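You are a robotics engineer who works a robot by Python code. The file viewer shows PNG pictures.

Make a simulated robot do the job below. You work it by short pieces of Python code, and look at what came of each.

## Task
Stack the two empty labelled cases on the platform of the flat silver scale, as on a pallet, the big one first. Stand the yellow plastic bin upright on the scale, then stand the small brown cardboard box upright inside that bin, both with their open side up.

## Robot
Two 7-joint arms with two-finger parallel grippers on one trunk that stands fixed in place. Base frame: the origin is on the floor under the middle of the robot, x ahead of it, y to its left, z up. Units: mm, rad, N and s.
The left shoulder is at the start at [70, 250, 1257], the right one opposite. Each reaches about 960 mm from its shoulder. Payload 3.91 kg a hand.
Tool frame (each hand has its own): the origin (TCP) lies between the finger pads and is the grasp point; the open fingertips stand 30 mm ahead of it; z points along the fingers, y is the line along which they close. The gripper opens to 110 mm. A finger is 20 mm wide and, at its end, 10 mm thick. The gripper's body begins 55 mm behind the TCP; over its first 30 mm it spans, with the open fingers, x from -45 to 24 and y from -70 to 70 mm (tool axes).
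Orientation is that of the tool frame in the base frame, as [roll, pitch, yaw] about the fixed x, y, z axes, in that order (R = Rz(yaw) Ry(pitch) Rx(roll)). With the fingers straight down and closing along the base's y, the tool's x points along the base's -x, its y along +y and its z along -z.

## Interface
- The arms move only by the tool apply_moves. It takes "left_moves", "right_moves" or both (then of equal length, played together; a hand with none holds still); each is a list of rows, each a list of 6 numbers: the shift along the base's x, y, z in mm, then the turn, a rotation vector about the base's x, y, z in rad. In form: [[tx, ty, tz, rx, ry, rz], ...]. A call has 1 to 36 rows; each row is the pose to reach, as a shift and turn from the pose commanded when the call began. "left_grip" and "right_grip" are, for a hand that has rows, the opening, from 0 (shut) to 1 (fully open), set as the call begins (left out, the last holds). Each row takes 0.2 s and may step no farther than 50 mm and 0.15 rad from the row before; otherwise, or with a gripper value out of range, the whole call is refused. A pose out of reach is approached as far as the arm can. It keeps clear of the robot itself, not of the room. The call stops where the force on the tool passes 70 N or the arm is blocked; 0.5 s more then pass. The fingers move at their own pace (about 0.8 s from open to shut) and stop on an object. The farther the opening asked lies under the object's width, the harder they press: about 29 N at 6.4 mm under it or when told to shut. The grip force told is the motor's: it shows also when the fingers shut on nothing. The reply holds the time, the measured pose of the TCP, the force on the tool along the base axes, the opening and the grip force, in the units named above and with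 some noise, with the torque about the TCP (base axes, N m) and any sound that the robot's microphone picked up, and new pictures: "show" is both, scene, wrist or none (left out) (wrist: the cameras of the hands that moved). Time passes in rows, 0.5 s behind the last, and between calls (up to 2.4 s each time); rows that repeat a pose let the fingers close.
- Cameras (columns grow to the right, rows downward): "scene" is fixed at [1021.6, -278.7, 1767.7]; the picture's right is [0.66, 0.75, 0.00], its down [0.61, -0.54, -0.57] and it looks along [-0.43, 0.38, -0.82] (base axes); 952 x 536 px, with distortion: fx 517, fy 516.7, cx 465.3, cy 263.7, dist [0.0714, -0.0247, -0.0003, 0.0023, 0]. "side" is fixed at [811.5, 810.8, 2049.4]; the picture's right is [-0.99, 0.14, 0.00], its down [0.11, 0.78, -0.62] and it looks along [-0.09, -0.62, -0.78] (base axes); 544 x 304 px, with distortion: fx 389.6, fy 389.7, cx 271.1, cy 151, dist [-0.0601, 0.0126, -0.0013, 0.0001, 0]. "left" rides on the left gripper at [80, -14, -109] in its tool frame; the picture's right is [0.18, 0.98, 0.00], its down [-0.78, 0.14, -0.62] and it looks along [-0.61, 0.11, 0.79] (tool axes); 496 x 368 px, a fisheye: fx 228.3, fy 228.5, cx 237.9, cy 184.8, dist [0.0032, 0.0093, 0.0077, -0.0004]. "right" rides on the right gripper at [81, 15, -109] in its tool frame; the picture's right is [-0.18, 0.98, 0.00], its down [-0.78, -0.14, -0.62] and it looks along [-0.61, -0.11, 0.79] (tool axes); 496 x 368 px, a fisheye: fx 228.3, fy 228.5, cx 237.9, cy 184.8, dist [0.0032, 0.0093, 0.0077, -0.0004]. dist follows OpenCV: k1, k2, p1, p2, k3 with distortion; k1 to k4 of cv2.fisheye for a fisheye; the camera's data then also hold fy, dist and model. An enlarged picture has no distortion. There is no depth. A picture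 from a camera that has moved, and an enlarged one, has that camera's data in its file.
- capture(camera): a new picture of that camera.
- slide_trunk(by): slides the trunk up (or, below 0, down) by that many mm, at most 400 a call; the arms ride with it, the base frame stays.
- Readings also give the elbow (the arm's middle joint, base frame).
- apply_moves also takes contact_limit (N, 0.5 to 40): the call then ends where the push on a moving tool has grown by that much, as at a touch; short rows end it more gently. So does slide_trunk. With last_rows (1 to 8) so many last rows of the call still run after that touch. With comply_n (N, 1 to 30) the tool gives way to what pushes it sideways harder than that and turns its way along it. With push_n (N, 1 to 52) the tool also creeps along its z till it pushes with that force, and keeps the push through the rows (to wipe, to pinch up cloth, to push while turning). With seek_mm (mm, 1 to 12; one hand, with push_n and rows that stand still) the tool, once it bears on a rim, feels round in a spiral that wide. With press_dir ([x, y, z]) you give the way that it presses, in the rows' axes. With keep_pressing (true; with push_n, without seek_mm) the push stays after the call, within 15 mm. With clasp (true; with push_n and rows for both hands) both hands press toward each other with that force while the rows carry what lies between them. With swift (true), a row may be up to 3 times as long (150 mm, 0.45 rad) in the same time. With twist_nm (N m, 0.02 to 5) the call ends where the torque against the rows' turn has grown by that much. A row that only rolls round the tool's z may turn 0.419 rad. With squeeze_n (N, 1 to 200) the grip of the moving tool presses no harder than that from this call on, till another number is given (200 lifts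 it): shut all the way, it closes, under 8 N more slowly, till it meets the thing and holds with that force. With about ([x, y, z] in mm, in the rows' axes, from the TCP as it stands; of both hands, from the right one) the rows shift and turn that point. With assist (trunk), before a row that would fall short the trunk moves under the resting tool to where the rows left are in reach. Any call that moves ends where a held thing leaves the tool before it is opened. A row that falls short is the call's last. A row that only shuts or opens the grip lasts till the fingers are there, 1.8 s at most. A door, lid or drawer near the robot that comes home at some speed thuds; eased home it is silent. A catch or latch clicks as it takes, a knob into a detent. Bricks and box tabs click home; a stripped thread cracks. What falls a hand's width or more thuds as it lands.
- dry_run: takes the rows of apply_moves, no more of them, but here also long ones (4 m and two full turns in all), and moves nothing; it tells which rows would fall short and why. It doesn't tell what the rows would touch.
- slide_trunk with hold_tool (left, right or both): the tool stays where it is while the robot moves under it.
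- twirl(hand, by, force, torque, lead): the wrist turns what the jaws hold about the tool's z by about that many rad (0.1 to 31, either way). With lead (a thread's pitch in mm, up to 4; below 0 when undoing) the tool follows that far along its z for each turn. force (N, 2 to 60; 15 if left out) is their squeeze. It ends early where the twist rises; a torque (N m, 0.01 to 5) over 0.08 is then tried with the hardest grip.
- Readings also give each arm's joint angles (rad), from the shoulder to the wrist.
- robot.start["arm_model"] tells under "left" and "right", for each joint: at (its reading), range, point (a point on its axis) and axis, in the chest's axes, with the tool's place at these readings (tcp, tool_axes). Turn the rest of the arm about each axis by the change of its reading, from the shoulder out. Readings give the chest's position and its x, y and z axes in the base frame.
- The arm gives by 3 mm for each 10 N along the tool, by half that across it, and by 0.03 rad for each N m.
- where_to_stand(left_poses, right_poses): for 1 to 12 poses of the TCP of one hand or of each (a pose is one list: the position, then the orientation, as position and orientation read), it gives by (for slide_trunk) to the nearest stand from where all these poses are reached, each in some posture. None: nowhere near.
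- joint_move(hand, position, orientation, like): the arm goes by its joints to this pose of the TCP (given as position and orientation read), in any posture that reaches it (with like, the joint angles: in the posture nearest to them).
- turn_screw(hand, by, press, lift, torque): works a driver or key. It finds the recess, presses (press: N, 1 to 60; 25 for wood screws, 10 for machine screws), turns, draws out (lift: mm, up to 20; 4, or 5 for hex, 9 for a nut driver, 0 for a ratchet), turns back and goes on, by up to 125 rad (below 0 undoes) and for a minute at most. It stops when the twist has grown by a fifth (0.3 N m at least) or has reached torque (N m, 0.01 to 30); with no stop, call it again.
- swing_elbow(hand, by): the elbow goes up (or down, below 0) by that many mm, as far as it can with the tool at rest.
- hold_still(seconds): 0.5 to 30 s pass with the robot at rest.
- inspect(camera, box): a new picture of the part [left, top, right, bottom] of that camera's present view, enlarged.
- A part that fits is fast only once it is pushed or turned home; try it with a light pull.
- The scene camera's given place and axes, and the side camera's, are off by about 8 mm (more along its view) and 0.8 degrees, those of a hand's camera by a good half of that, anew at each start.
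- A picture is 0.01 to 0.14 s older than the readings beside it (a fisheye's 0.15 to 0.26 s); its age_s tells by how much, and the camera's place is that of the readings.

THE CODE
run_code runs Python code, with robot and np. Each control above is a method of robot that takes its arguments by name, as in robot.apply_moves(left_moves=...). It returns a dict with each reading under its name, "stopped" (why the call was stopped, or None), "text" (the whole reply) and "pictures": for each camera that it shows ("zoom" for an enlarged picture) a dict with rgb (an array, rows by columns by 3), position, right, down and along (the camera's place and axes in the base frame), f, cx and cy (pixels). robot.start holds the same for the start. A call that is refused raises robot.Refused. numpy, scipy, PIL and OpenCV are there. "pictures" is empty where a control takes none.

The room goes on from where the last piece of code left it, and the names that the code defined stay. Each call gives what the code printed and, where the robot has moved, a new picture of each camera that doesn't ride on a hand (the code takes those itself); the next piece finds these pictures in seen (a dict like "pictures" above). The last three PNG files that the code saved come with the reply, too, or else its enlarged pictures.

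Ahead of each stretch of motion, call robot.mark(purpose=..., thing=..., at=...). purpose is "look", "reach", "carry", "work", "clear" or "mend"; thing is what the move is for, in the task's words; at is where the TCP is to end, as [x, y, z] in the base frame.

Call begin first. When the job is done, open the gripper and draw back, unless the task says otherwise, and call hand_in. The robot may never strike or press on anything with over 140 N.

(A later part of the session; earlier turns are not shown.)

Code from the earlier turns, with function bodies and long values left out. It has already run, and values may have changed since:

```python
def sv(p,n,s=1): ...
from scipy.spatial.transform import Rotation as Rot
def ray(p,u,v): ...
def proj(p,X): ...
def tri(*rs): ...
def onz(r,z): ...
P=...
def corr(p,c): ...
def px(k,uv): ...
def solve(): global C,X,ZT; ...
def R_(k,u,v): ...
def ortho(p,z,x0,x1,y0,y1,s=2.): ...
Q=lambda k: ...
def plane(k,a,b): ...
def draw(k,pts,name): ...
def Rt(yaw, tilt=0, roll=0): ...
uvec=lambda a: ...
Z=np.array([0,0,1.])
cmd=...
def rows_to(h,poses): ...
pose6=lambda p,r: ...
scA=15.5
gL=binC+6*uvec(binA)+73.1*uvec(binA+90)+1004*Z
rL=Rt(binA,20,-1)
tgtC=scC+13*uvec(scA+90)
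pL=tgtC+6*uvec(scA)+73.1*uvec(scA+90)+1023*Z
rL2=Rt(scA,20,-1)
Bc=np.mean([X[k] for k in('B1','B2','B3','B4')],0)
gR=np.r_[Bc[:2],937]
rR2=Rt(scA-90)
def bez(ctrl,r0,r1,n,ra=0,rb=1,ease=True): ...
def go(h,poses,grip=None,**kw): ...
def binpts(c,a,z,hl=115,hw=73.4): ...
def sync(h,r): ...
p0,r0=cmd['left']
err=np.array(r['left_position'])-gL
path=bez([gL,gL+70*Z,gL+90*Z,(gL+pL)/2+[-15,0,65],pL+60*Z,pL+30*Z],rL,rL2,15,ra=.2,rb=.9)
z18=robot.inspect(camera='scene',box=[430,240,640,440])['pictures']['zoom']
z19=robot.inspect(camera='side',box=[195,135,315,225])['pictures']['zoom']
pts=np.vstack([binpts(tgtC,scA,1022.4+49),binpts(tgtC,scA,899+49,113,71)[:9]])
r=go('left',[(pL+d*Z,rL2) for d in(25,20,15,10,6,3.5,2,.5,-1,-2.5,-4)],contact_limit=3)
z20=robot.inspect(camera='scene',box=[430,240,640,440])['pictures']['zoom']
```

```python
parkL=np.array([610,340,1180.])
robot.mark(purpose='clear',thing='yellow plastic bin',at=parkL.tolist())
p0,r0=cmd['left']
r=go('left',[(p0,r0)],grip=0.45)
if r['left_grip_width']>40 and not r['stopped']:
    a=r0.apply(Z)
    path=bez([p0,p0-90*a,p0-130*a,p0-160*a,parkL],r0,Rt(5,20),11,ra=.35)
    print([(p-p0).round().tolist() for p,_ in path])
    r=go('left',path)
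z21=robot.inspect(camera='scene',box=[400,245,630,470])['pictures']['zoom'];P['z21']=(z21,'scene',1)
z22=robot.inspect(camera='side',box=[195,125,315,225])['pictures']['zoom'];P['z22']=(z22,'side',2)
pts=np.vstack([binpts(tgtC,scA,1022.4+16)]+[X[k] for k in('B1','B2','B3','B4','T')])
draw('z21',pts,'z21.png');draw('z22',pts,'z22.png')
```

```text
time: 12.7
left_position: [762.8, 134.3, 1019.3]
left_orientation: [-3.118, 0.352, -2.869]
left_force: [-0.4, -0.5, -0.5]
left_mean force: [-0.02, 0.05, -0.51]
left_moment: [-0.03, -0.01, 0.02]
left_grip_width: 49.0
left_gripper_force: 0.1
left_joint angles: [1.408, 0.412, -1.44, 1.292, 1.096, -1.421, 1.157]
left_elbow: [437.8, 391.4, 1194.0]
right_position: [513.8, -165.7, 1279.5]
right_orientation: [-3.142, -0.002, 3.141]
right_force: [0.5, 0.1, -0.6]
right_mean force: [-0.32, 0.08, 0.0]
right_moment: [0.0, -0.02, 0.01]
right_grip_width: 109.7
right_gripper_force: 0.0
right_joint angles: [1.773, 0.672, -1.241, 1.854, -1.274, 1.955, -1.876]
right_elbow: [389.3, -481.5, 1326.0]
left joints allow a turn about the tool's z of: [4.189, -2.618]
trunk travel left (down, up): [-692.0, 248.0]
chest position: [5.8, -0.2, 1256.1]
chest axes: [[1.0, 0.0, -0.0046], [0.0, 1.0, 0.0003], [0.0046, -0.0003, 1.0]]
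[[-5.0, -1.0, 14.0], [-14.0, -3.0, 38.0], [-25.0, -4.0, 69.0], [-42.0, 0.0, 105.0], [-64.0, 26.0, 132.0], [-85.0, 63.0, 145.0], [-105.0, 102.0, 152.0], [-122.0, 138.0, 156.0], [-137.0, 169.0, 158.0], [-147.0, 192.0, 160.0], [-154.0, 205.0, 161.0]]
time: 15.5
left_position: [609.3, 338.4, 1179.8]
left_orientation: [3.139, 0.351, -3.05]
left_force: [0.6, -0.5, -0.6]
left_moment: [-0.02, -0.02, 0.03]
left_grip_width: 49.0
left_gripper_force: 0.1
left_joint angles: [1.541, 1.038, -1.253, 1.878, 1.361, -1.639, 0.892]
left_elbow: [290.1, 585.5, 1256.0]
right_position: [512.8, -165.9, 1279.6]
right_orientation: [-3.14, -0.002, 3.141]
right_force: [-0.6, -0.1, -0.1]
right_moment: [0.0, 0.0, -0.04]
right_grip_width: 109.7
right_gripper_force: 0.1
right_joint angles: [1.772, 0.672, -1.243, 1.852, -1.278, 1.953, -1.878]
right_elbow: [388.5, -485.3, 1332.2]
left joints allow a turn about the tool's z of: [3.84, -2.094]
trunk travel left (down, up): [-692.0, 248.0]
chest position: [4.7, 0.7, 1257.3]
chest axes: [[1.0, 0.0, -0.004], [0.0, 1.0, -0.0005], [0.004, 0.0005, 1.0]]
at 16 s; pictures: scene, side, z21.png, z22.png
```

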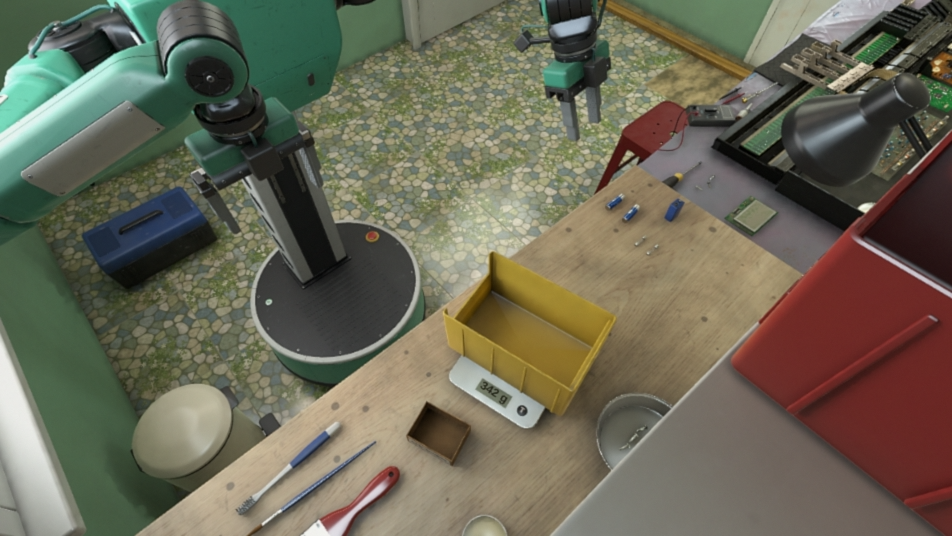

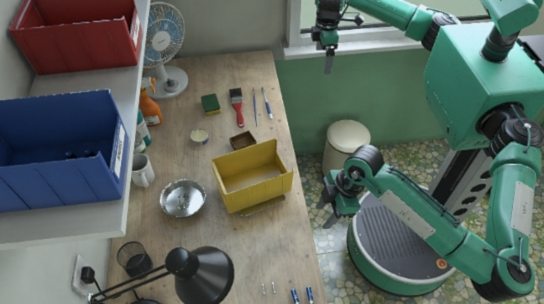

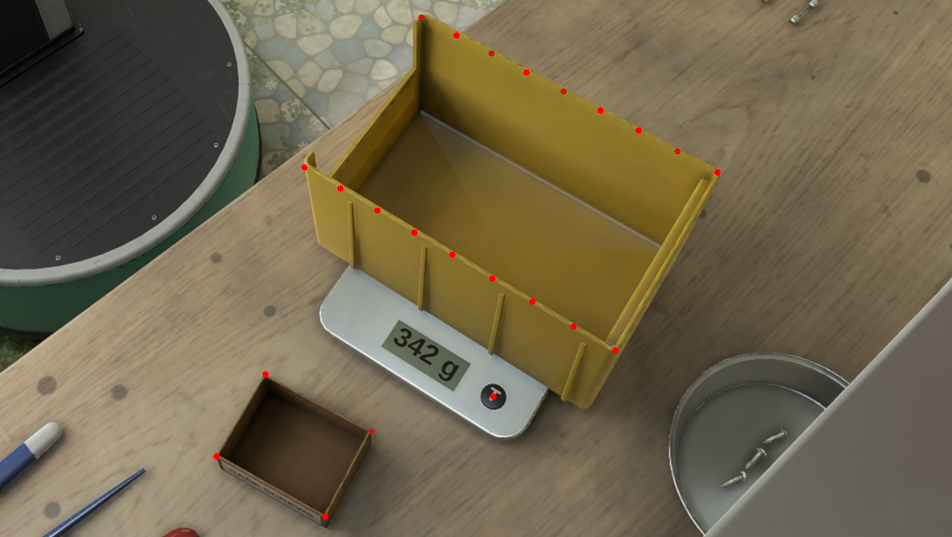

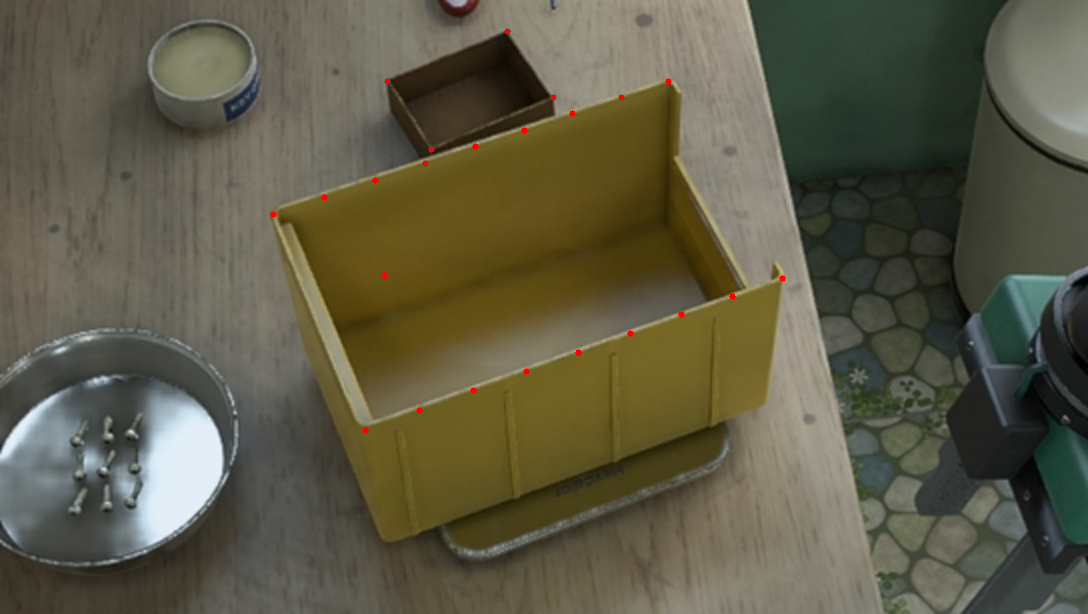

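```python
sync('right',r)
e=(X['B2']-X['B1'])+(X['B3']-X['B4']);boxA=np.degrees(np.arctan2(e[1],e[0]));print(boxA,np.linalg.norm(e)/2)
rR=Rt(boxA-90);preR=gR+65*Z
ok=True
for off in(-10,-15,-22):
    pR=tgtC+off*uvec(scA)+955*Z
    t=robot.dry_run(right_moves=rows_to('right',[(preR,rR),(gR,rR),(gR+175*Z,rR),(pR+155*Z,rR2),(pR,rR2)]))['text'];print(off,t)
if 'every row' in t:
    robot.mark(purpose='reach',thing='small brown cardboard box',at=gR.round(1).tolist())
    p0,r0=cmd['right']
    path=bez([p0,preR+[-40,0,200],preR+90*Z,preR],r0,rR,16,rb=.92)
    r=go('right',path,show='wrist')
    sv(r['pictures']['right'],'r.png',2)
    z23=robot.inspect(camera='right',box=[120,50,360,250])['pictures']['zoom'];P['z23']=(z23,'right',2)
    draw('z23',[X[k] for k in('B1','B2','B3','B4','K8','K10')],'z23.png')
```

```text
20.985770886833315 82.9320092127147
-10 every row is in reach
-15 every row is in reach
-22 every row is in reach
time: 19.9
left_position: [608.9, 339.9, 1180.2]
left_orientation: [3.139, 0.351, -3.048]
left_force: [-1.0, -0.4, -0.5]
left_moment: [0.0, 0.0, 0.01]
left_grip_width: 49.0
left_gripper_force: 0.1
left_joint angles: [1.545, 1.04, -1.251, 1.881, 1.363, -1.641, 0.892]
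left_elbow: [287.9, 585.6, 1257.0]
right_position: [793.5, -143.3, 1003.2]
right_orientation: [-3.141, 0.002, 1.94]
right_force: [0.0, -0.2, -0.4]
right_moment: [0.0, -0.02, -0.03]
right_grip_width: 109.7
right_gripper_force: 0.1
right_joint angles: [1.525, 0.222, -1.672, 0.775, -1.525, 1.457, -1.388]
right_elbow: [467.2, -319.8, 1236.3]
right joints allow a turn about the tool's z of: [4.363, -1.571]
trunk travel left (down, up): [-692.0, 248.0]
chest position: [6.1, 0.9, 1255.5]
chest axes: [[1.0, 0.0, -0.0045], [0.0, 1.0, -0.0009], [0.0045, 0.0009, 1.0]]
at 20 s; pictures: scene, side, r.png, z23.png
```

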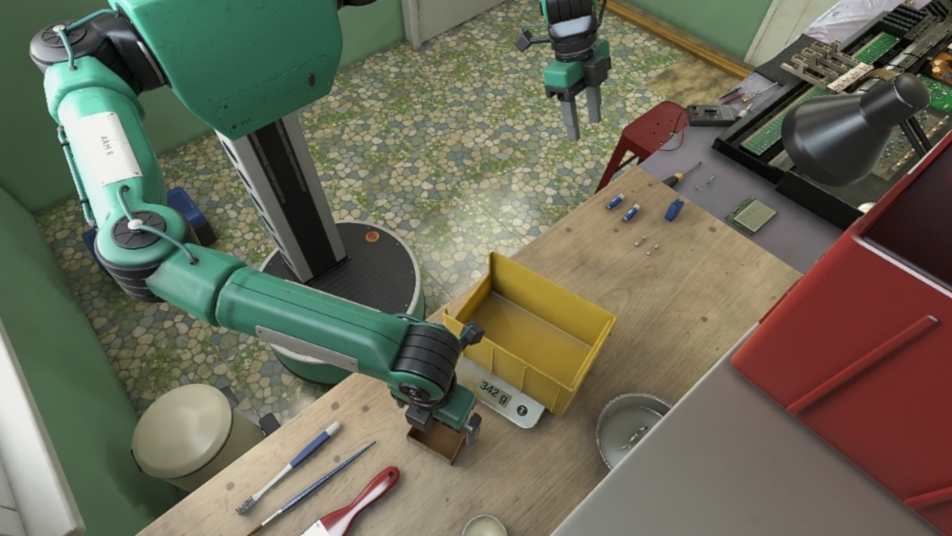

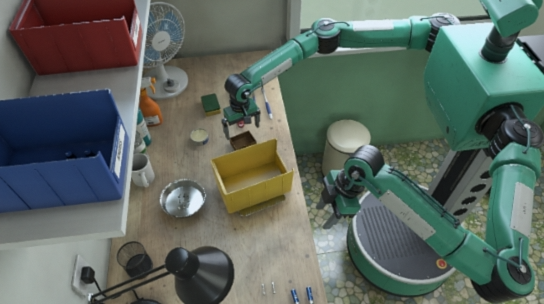

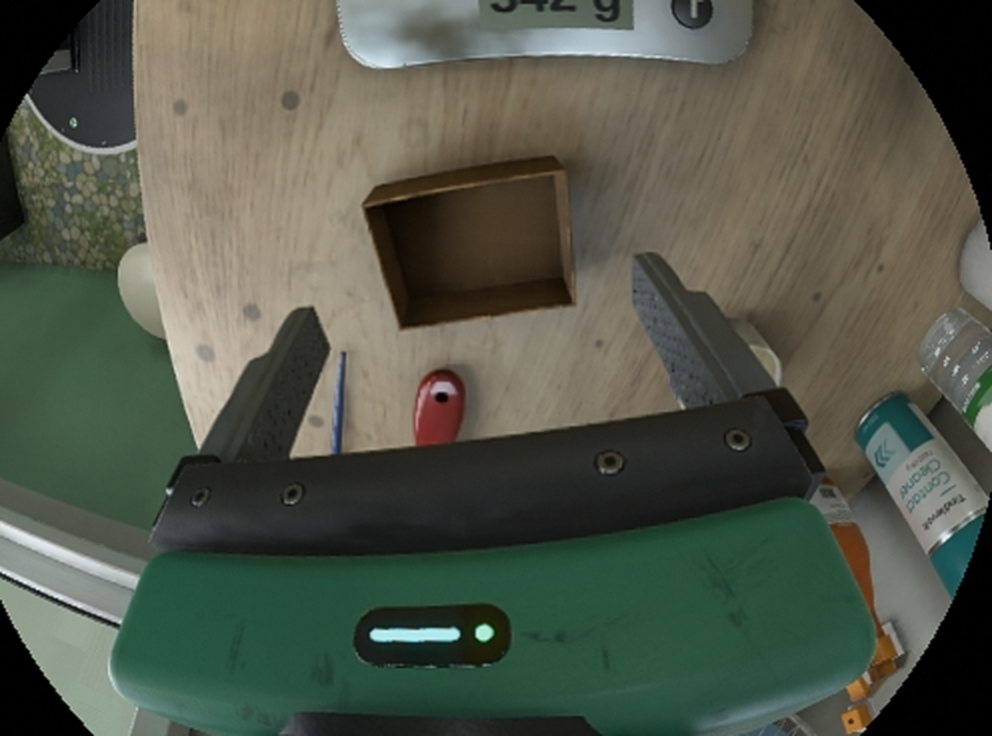

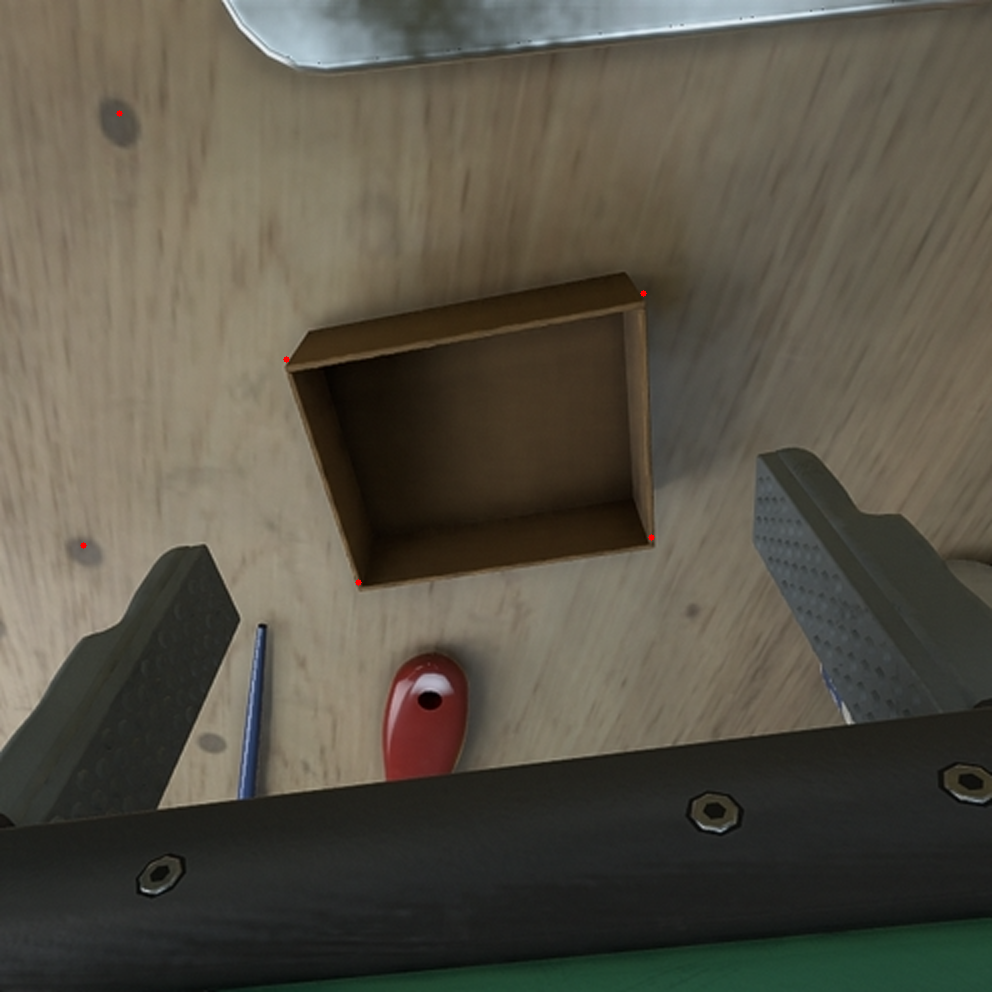

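```python
cs=np.array([onz(R_('z23',*uv),928.5) for uv in((285,367),(645,302),(655,547),(360,590))]);print(cs,cs.mean(0))
gR=np.r_[(cs.mean(0)[:2]*2+Bc[:2])/3,937]
p0,r0=cmd['right']
r=go('right',bez([p0,gR],r0,rR,5))
err=np.array(r['right_position'])-gR;print('err',err)
if not r['stopped'] and np.linalg.norm(err)<4 and np.linalg.norm(r['right_force'])<3:
    r=go('right',[(gR,rR)],grip=0,squeeze_n=10,show='wrist')
    sv(r['pictures']['right'],'r.png',2)
```

```text
[[ 744.1 -130.   928.5]
 [ 822.8 -100.   928.5]
 [ 845.7 -159.4  928.5]
 [ 767.2 -189.2  928.5]] [ 794.95 -144.65  928.5 ]
time: 21.2
left_position: [609.1, 340.0, 1180.1]
left_orientation: [3.139, 0.351, -3.048]
left_force: [-0.4, 0.5, -0.4]
left_moment: [0.03, 0.03, 0.01]
left_grip_width: 49.0
left_gripper_force: 0.1
left_joint angles: [1.545, 1.04, -1.251, 1.881, 1.363, -1.641, 0.892]
left_elbow: [287.9, 585.6, 1257.0]
right_position: [794.1, -142.8, 938.1]
right_orientation: [-3.139, 0.002, 1.94]
right_force: [-0.2, 0.0, 1.4]
right_moment: [-0.02, 0.0, -0.02]
right_grip_width: 109.7
right_gripper_force: 0.0
right_joint angles: [1.436, 0.187, -1.688, 0.696, -1.55, 1.377, -1.426]
right_elbow: [464.5, -303.9, 1199.1]
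right joints allow a turn about the tool's z of: [4.363, -1.571]
trunk travel left (down, up): [-692.0, 248.0]
chest position: [6.3, 1.1, 1255.5]
chest axes: [[1.0, 0.0, -0.0047], [0.0, 1.0, -0.0011], [0.0047, 0.0011, 1.0]]
err [-0.57221459  1.1246362   1.1       ]
time: 23.8
left_position: [609.0, 340.1, 1180.1]
left_orientation: [3.139, 0.351, -3.048]
left_force: [-0.5, 0.3, 0.4]
left_mean force: [0.0, 0.07, 0.04]
left_moment: [0.0, 0.01, 0.01]
left_grip_width: 49.0
left_gripper_force: 0.1
left_joint angles: [1.545, 1.04, -1.251, 1.881, 1.363, -1.641, 0.892]
left_elbow: [287.9, 585.6, 1257.0]
right_position: [794.3, -142.6, 938.3]
right_orientation: [-3.139, 0.0, 1.94]
right_force: [0.1, 0.1, -0.6]
right_mean force: [0.04, -0.07, 0.27]
right_moment: [0.0, 0.03, -0.02]
right_grip_width: 82.3
right_gripper_force: 8.1
right_joint angles: [1.436, 0.185, -1.686, 0.691, -1.548, 1.377, -1.428]
right_elbow: [465.0, -306.3, 1200.8]
right joints allow a turn about the tool's z of: [4.363, -1.571]
trunk travel left (down, up): [-692.0, 248.0]
chest position: [6.2, 1.1, 1255.5]
chest axes: [[1.0, 0.0, -0.0045], [0.0, 1.0, -0.0011], [0.0045, 0.0011, 1.0]]
at 24 s; pictures: scene, side, r.png
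```

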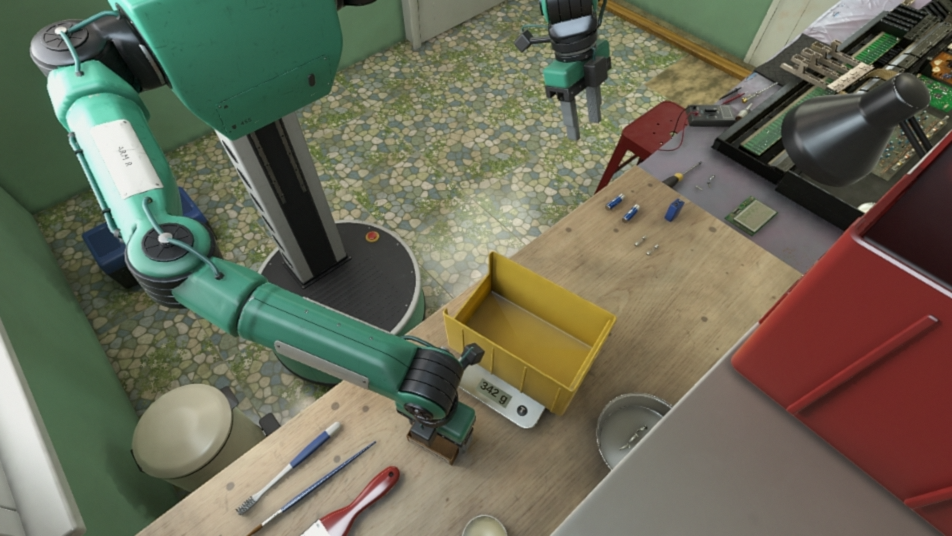

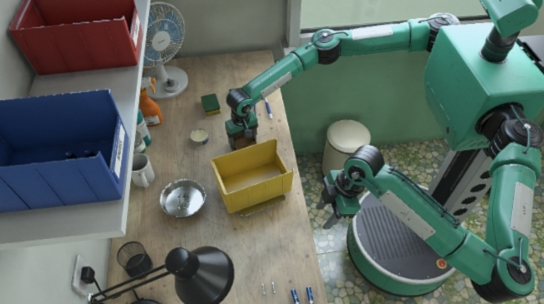

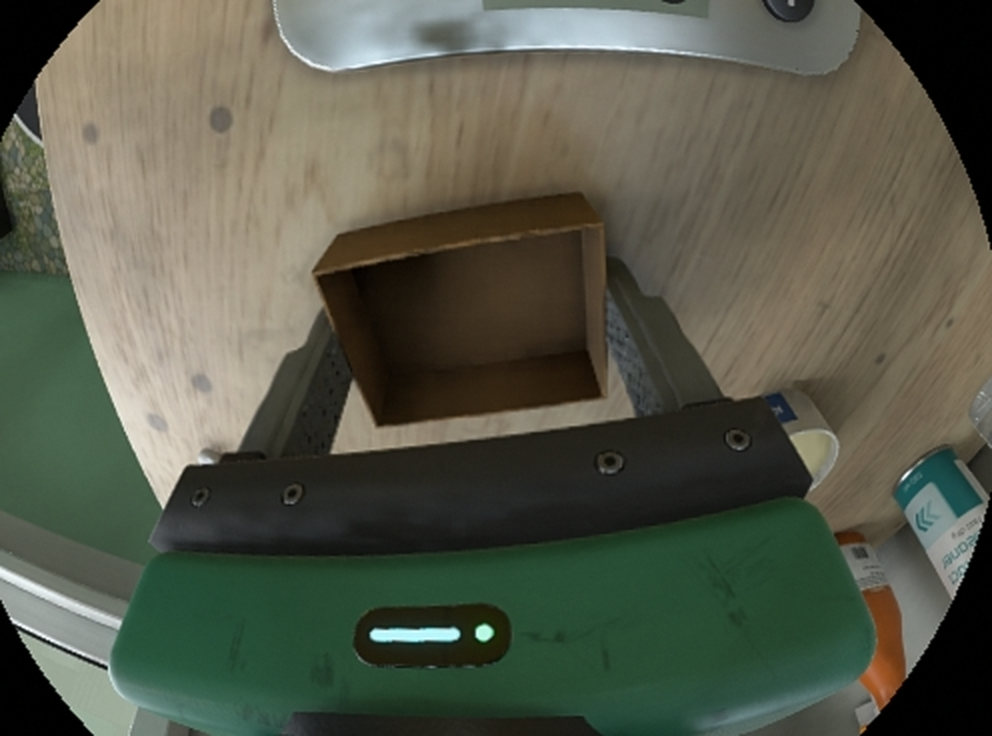

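```python
pR=tgtC-15*uvec(scA)+956*Z
path=bez([gR,gR+200*Z,gR+260*Z,pR+215*Z,pR+190*Z,pR+120*Z],rR,rR2,15,ra=.2,rb=.85)
clear=True
for p,q in path:
    v=(p-tgtC)@uvec(scA+90);print(round(v),round(p[2]-39-1040))
    if -125<v<-25 and p[2]-39-1040<20: clear=False
t=robot.dry_run(right_moves=rows_to('right',path+[(pR-6*Z,rR2)]))['text'];print(t,clear)
if clear and 'every row' in t:
    robot.mark(purpose='carry',thing='small brown cardboard box',at=pR.round(1).tolist())
    r=go('right',path,show='wrist')
    sv(r['pictures']['right'],'r.png',2)
    z24=robot.inspect(camera='side',box=[190,95,320,225])['pictures']['zoom'];sv(z24,'z24.png',2)
    z25=robot.inspect(camera='scene',box=[420,190,640,430])['pictures']['zoom'];sv(z25,'z25.png')
```

```text
-204 -131
-204 -112
-203 -87
-202 -57
-198 -23
-190 13
-171 47
-140 71
-103 81
-66 79
-34 69
-11 50
-2 27
0 8
0 -3
every row is in reach True
time: 28.0
left_position: [609.0, 339.9, 1180.2]
left_orientation: [3.139, 0.351, -3.048]
left_force: [0.7, 0.2, -0.6]
left_moment: [-0.02, 0.0, 0.01]
left_grip_width: 49.0
left_gripper_force: 0.1
left_joint angles: [1.545, 1.038, -1.253, 1.881, 1.363, -1.642, 0.894]
left_elbow: [289.9, 585.7, 1257.9]
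right_position: [764.2, 59.7, 1077.9]
right_orientation: [-3.139, 0.003, 1.845]
right_force: [0.1, -0.4, 0.8]
right_moment: [0.0, 0.02, 0.01]
right_grip_width: 82.3
right_gripper_force: 9.2
right_joint angles: [1.609, -0.169, -1.632, 0.525, -1.496, 1.569, -1.152]
right_elbow: [460.9, -162.8, 1270.2]
right joints allow a turn about the tool's z of: [4.189, -1.745]
trunk travel left (down, up): [-692.0, 248.0]
chest position: [6.0, 2.6, 1256.8]
chest axes: [[1.0, 0.0, -0.0045], [0.0, 1.0, -0.0017], [0.0045, 0.0017, 1.0]]
at 28 s; pictures: scene, side, r.png, z24.png, z25.png
```

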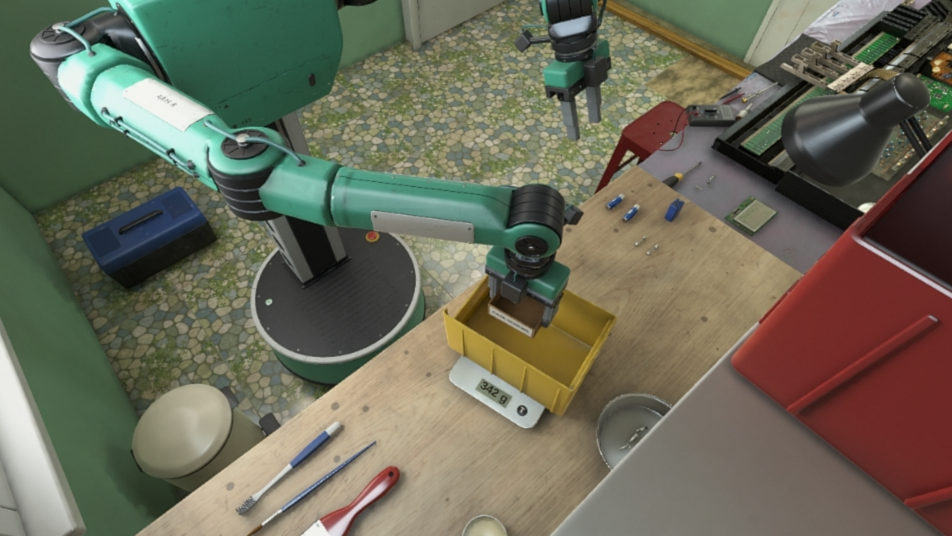

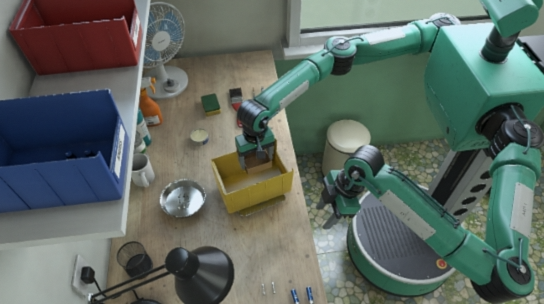

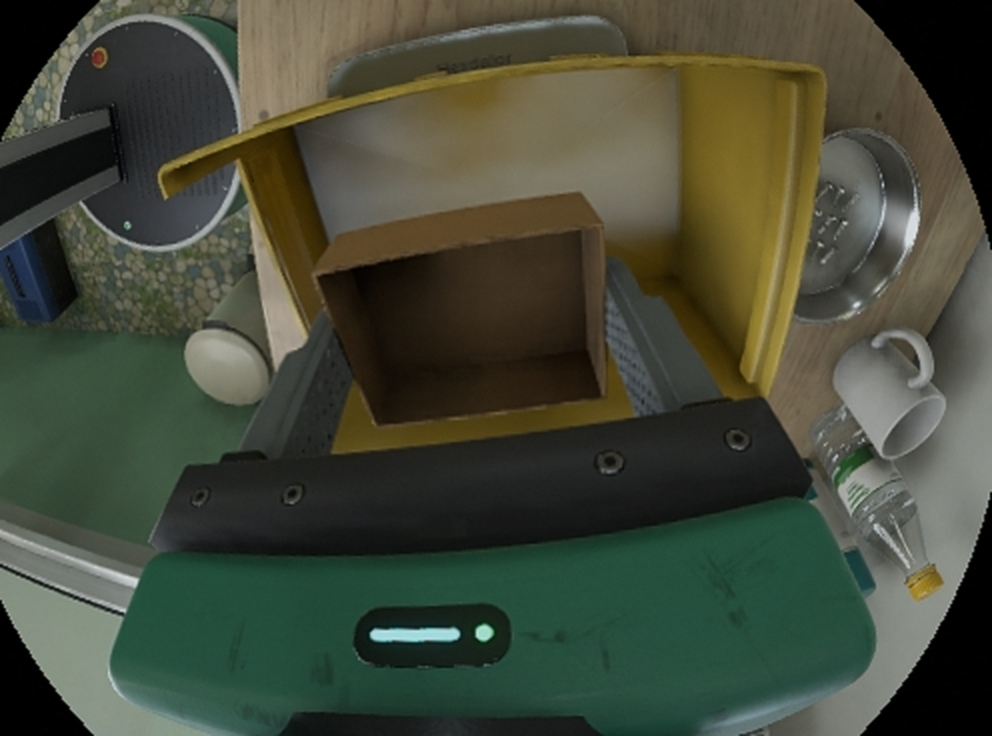

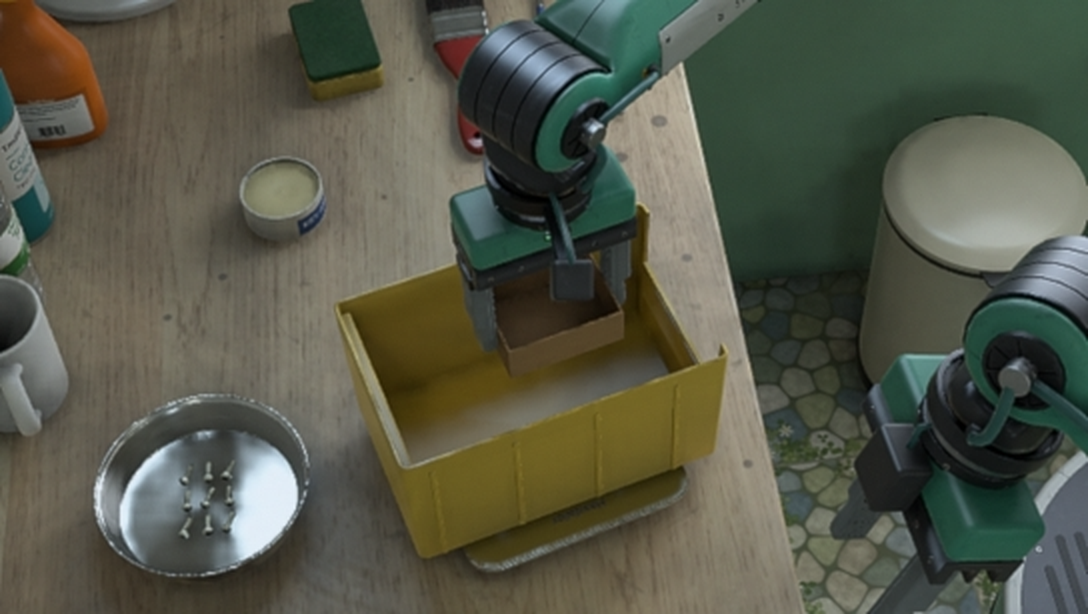

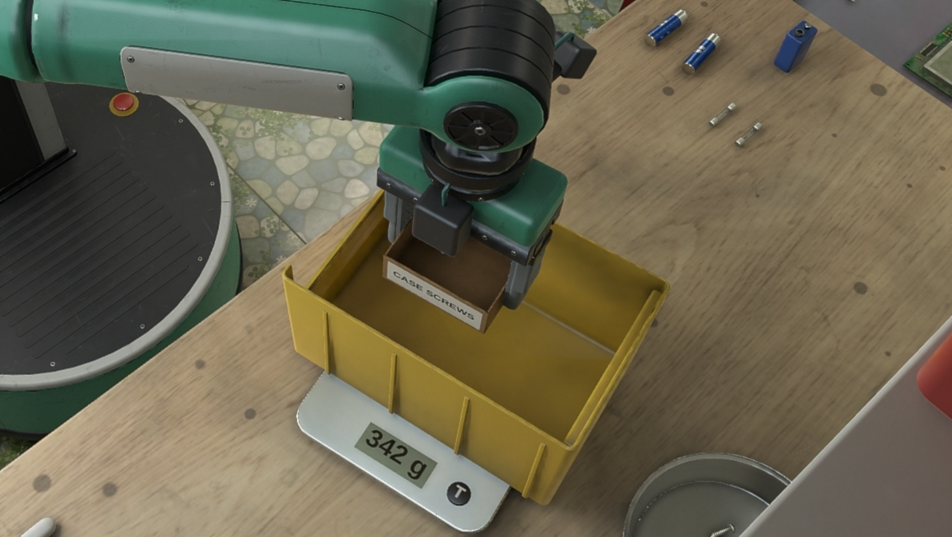

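```python
p0,r0=cmd['right']
r=go('right',bez([p0,pR+18*Z],r0,rR2,6))
err=np.array(r['right_position'])-(pR+18*Z);print('err',err)
if not r['stopped'] and np.linalg.norm(err)<5 and np.linalg.norm(r['right_force'])<3:
    r=go('right',[(pR+d*Z,rR2) for d in(13,9,6,4,2.5,1,-.5,-2,-3.5,-5,-6)],contact_limit=2.5,show='wrist')
    sv(r['pictures']['right'],'r.png',2)
z24=robot.inspect(camera='side',box=[190,115,320,225])['pictures']['zoom'];sv(z24,'z24.png',2)
z25=robot.inspect(camera='scene',box=[420,210,640,430])['pictures']['zoom'];sv(z25,'z25.png')
```

```text
time: 29.7
left_position: [609.0, 340.3, 1180.1]
left_orientation: [3.139, 0.351, -3.048]
left_force: [0.6, -0.2, -0.3]
left_moment: [-0.02, -0.03, 0.03]
left_grip_width: 49.0
left_gripper_force: 0.0
left_joint angles: [1.545, 1.038, -1.251, 1.883, 1.363, -1.642, 0.894]
left_elbow: [289.9, 585.7, 1257.9]
right_position: [762.5, 59.3, 974.7]
right_orientation: [-3.137, 0.003, 1.845]
right_force: [-0.7, 0.1, -0.3]
right_moment: [-0.02, -0.01, 0.02]
right_grip_width: 82.3
right_gripper_force: 8.6
right_joint angles: [1.47, -0.197, -1.676, 0.461, -1.539, 1.443, -1.183]
right_elbow: [457.1, -150.7, 1217.4]
right joints allow a turn about the tool's z of: [4.189, -1.745]
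trunk travel left (down, up): [-692.0, 248.0]
chest position: [6.0, 3.1, 1256.8]
chest axes: [[1.0, 0.0, -0.0045], [0.0, 1.0, -0.0021], [0.0045, 0.0021, 1.0]]
err [-0.87144431  0.48137975  0.7       ]
time: 31.8
left_position: [609.0, 340.0, 1180.1]
left_orientation: [3.139, 0.351, -3.048]
left_force: [-0.8, -0.4, -0.3]
left_moment: [-0.02, 0.03, -0.01]
left_grip_width: 49.0
left_gripper_force: 0.1
left_joint angles: [1.545, 1.038, -1.253, 1.881, 1.363, -1.642, 0.894]
left_elbow: [289.9, 585.7, 1257.9]
right_position: [762.8, 59.6, 960.1]
right_orientation: [-3.139, 0.003, 1.845]
right_force: [-1.6, -0.4, 1.3]
right_moment: [0.03, 0.0, -0.01]
right_grip_width: 82.3
right_gripper_force: 8.8
right_joint angles: [1.447, -0.211, -1.682, 0.428, -1.545, 1.424, -1.199]
right_elbow: [456.3, -146.6, 1205.4]
right joints allow a turn about the tool's z of: [4.189, -1.745]
trunk travel left (down, up): [-692.0, 248.0]
chest position: [5.7, 2.8, 1256.8]
chest axes: [[1.0, 0.0, -0.0043], [0.0, 1.0, -0.0018], [0.0043, 0.0018, 1.0]]
stopped in row 8 (right hand): the force on the tool changed by as much as was asked; the commanded pose now lies on the row's line, as far along as the tool got
at 32 s; pictures: scene, side, r.png, z24.png, z25.png
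```

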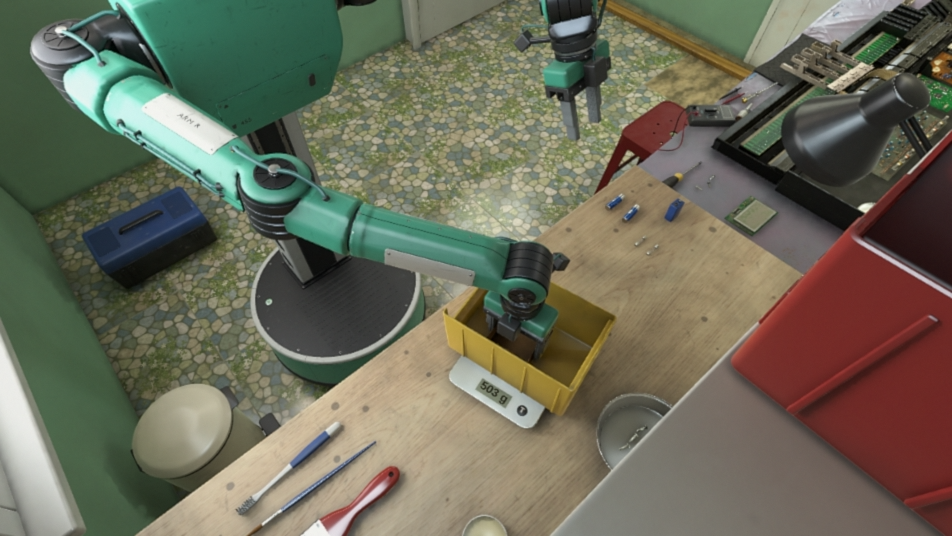

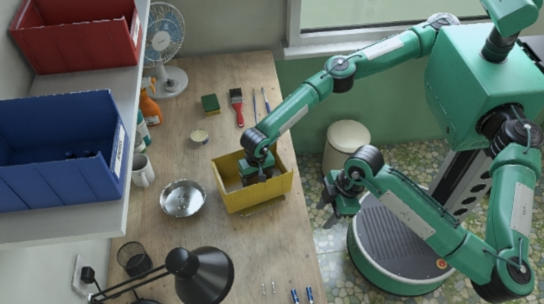

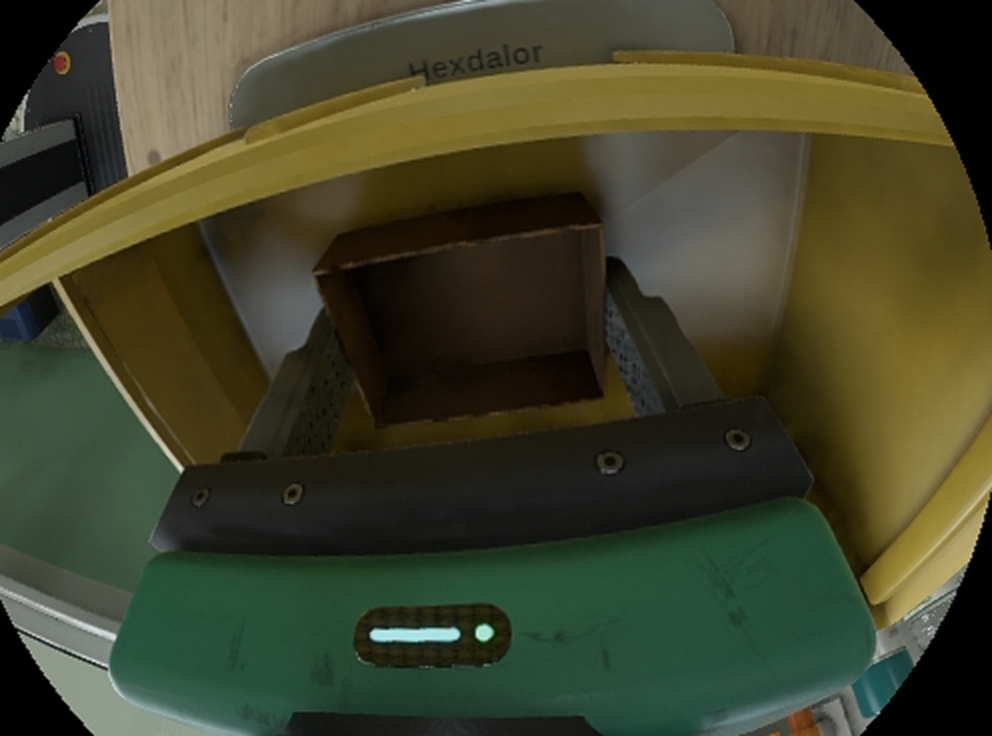

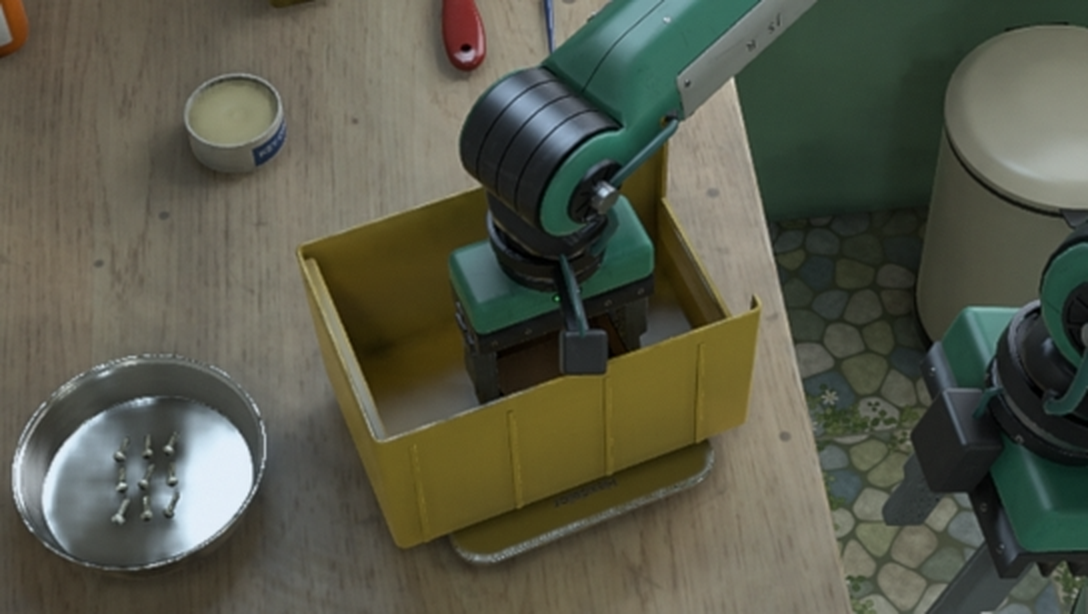

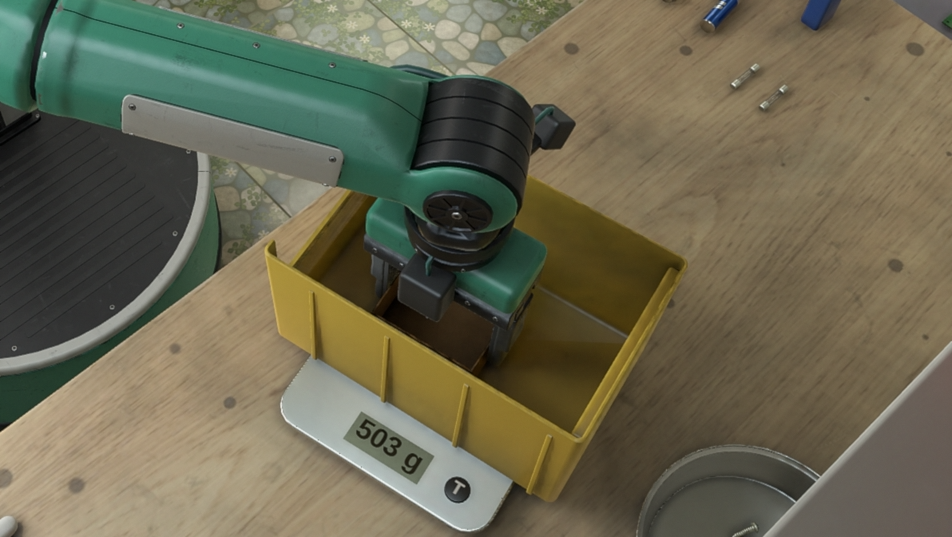

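```python
parkR=np.array([620,-150,1200.])
robot.mark(purpose='clear',thing='small brown cardboard box',at=parkR.tolist())
p0,r0=cmd['right']
path=bez([p0,p0+150*Z,p0+200*Z,p0+230*Z,p0+250*Z,parkR],r0,r0,12)
print([(p-p0).round().tolist() for p,_ in path])
assert all(np.linalg.norm((p-p0)[:2])<12 for p,_ in path if p[2]<1095)
r=go('right',[(p0,r0)],grip=1.0)
if r['right_grip_width']>100 and not r['stopped']:
    r=go('right',path)
z24=robot.inspect(camera='side',box=[200,130,305,225])['pictures']['zoom'];sv(z24,'z24.png',2)
z25=robot.inspect(camera='scene',box=[430,245,630,435])['pictures']['zoom'];sv(z25,'z25.png')
```

```text
[[-0.0, -0.0, 16.0], [-0.0, -0.0, 45.0], [-0.0, -0.0, 83.0], [-0.0, -0.0, 129.0], [-1.0, -2.0, 179.0], [-14.0, -20.0, 224.0], [-42.0, -62.0, 238.0], [-70.0, -103.0, 242.0], [-96.0, -141.0, 242.0], [-117.0, -172.0, 241.0], [-134.0, -196.0, 241.0], [-143.0, -210.0, 240.0]]
time: 32.4
left_position: [609.1, 340.1, 1180.1]
left_orientation: [3.139, 0.351, -3.048]
left_force: [0.7, 0.6, 0.1]
left_mean force: [0.08, 0.09, -0.12]
left_moment: [0.01, -0.04, -0.01]
left_grip_width: 49.0
left_gripper_force: 0.1
left_joint angles: [1.545, 1.038, -1.251, 1.881, 1.363, -1.642, 0.894]
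left_elbow: [289.9, 585.7, 1257.9]
right_position: [762.4, 58.6, 959.7]
right_orientation: [-3.137, 0.003, 1.845]
right_force: [-0.5, -0.3, 1.1]
right_mean force: [0.11, -0.14, 0.72]
right_moment: [-0.02, -0.02, -0.03]
right_grip_width: 110.0
right_gripper_force: 0.0
right_joint angles: [1.445, -0.215, -1.682, 0.422, -1.545, 1.426, -1.203]
right_elbow: [453.2, -144.6, 1204.3]
right joints allow a turn about the tool's z of: [4.189, -1.745]
trunk travel left (down, up): [-692.0, 248.0]
chest position: [6.0, 2.9, 1256.8]
chest axes: [[1.0, 0.0, -0.0045], [0.0, 1.0, -0.0019], [0.0045, 0.0019, 1.0]]
Traceback (most recent call last):
  File "code19", line 10, in <module>
    r=go('right',path)
  File "code10", line 18, in go
    r=robot.apply_moves(**a,**kw)
Refused: row 5 steps farther than a row can; nothing moved
at 32 s; pictures: scene, side
```

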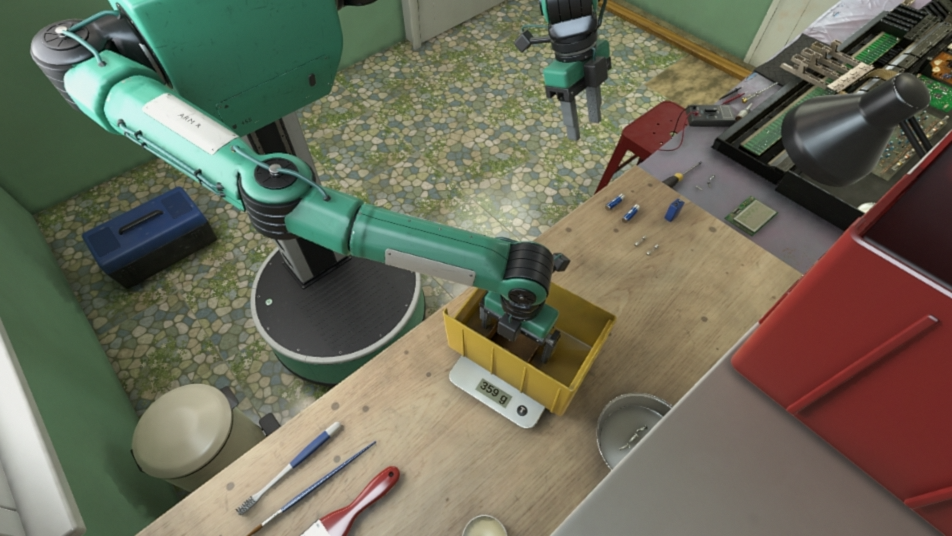

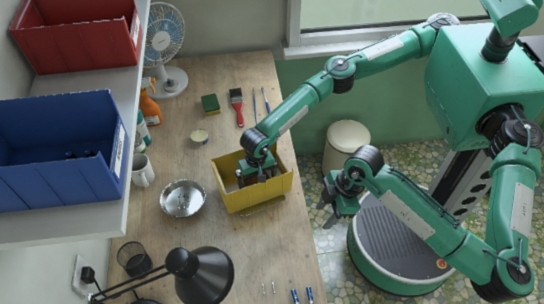

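```python
p0,r0=cmd['right']
path=bez([p0,p0+150*Z,p0+190*Z,p0+230*Z,parkR],r0,r0,15)
print([(p-p0).round().tolist() for p,_ in path])
assert all(np.linalg.norm((p-p0)[:2])<12 for p,_ in path if p[2]<1095)
r=go('right',path)
z24=robot.inspect(camera='side',box=[200,130,305,225])['pictures']['zoom'];sv(z24,'z24.png',2)
z25=robot.inspect(camera='scene',box=[430,245,630,435])['pictures']['zoom'];sv(z25,'z25.png')
```

```text
[[-0.0, -0.0, 11.0], [-0.0, -0.0, 30.0], [-0.0, -0.0, 56.0], [-0.0, -0.0, 86.0], [-1.0, -1.0, 121.0], [-4.0, -5.0, 158.0], [-14.0, -20.0, 192.0], [-33.0, -48.0, 213.0], [-54.0, -79.0, 224.0], [-75.0, -110.0, 230.0], [-94.0, -138.0, 234.0], [-111.0, -164.0, 237.0], [-126.0, -185.0, 238.0], [-136.0, -200.0, 239.0], [-143.0, -210.0, 240.0]]
time: 36.5
left_position: [609.1, 339.7, 1180.2]
left_orientation: [3.139, 0.351, -3.048]
left_force: [0.4, -0.2, -0.5]
left_moment: [0.0, 0.03, 0.01]
left_grip_width: 49.0
left_gripper_force: 0.1
left_joint angles: [1.543, 1.038, -1.251, 1.88, 1.363, -1.641, 0.892]
left_elbow: [290.6, 584.4, 1257.4]
right_position: [620.1, -149.3, 1199.2]
right_orientation: [-3.141, 0.003, 1.845]
right_force: [-0.2, 0.5, 0.4]
right_moment: [0.0, -0.01, 0.0]
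right_grip_width: 110.0
right_gripper_force: 0.1
right_joint angles: [1.782, 0.578, -1.524, 1.581, -1.393, 1.73, -0.82]
right_elbow: [407.8, -453.3, 1331.5]
right joints allow a turn about the tool's z of: [3.84, -2.094]
trunk travel left (down, up): [-692.0, 248.0]
chest position: [4.4, 0.6, 1255.7]
chest axes: [[1.0, -0.0001, -0.0042], [0.0, 1.0, -0.0008], [0.0042, 0.0008, 1.0]]
at 36 s; pictures: scene, side, z24.png, z25.png
```

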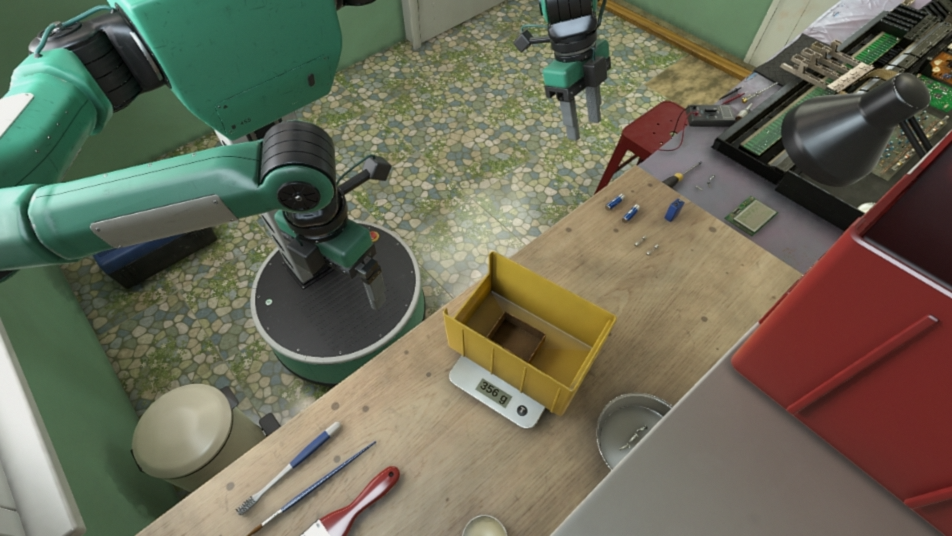

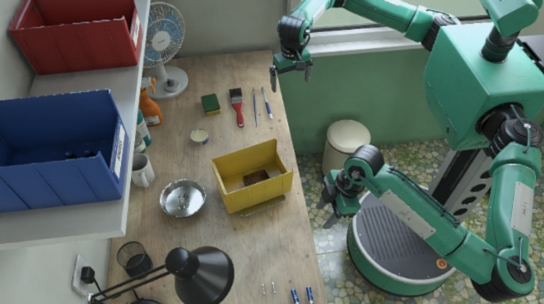

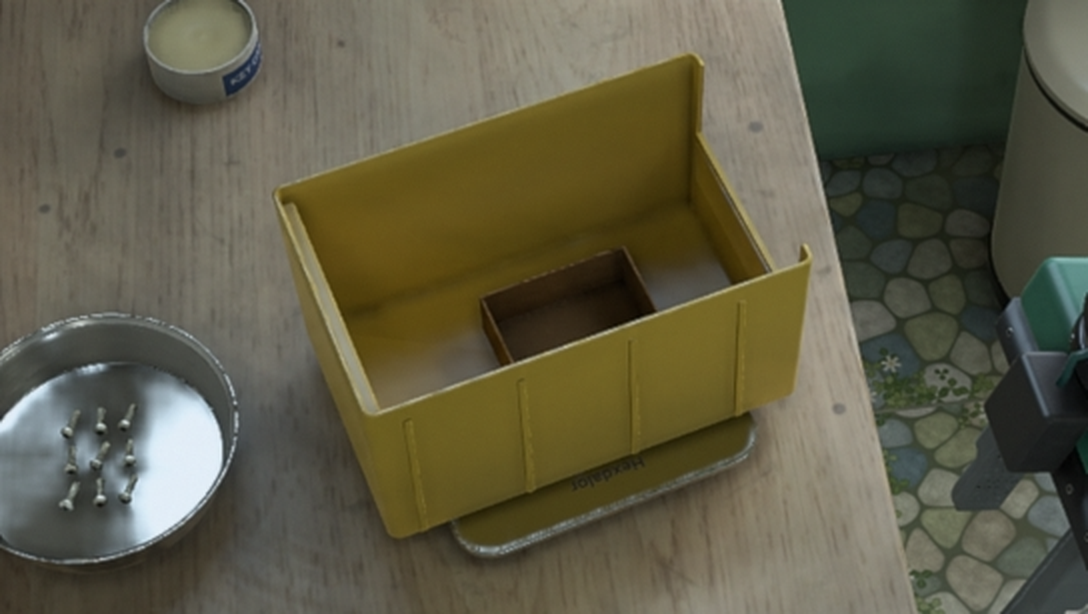

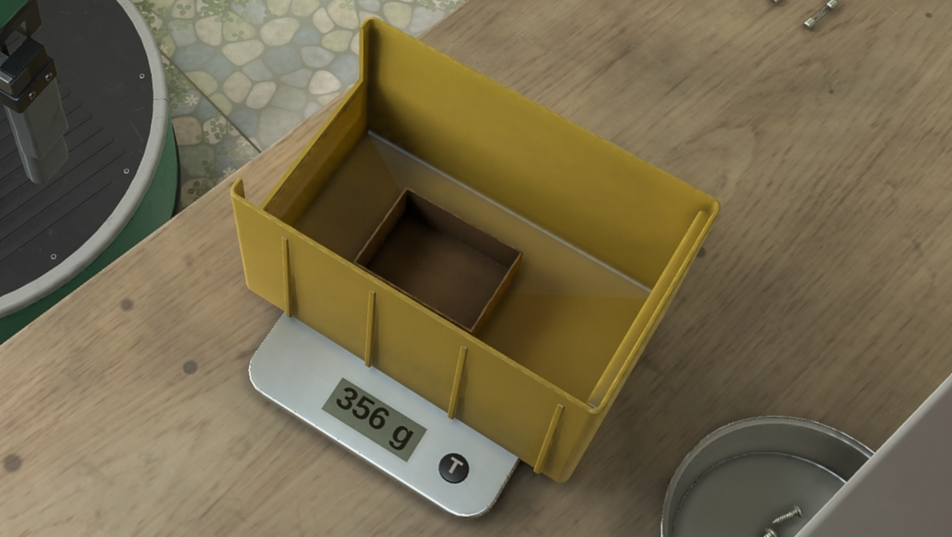

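Request:
hand_in()

```text
Handed in.
```

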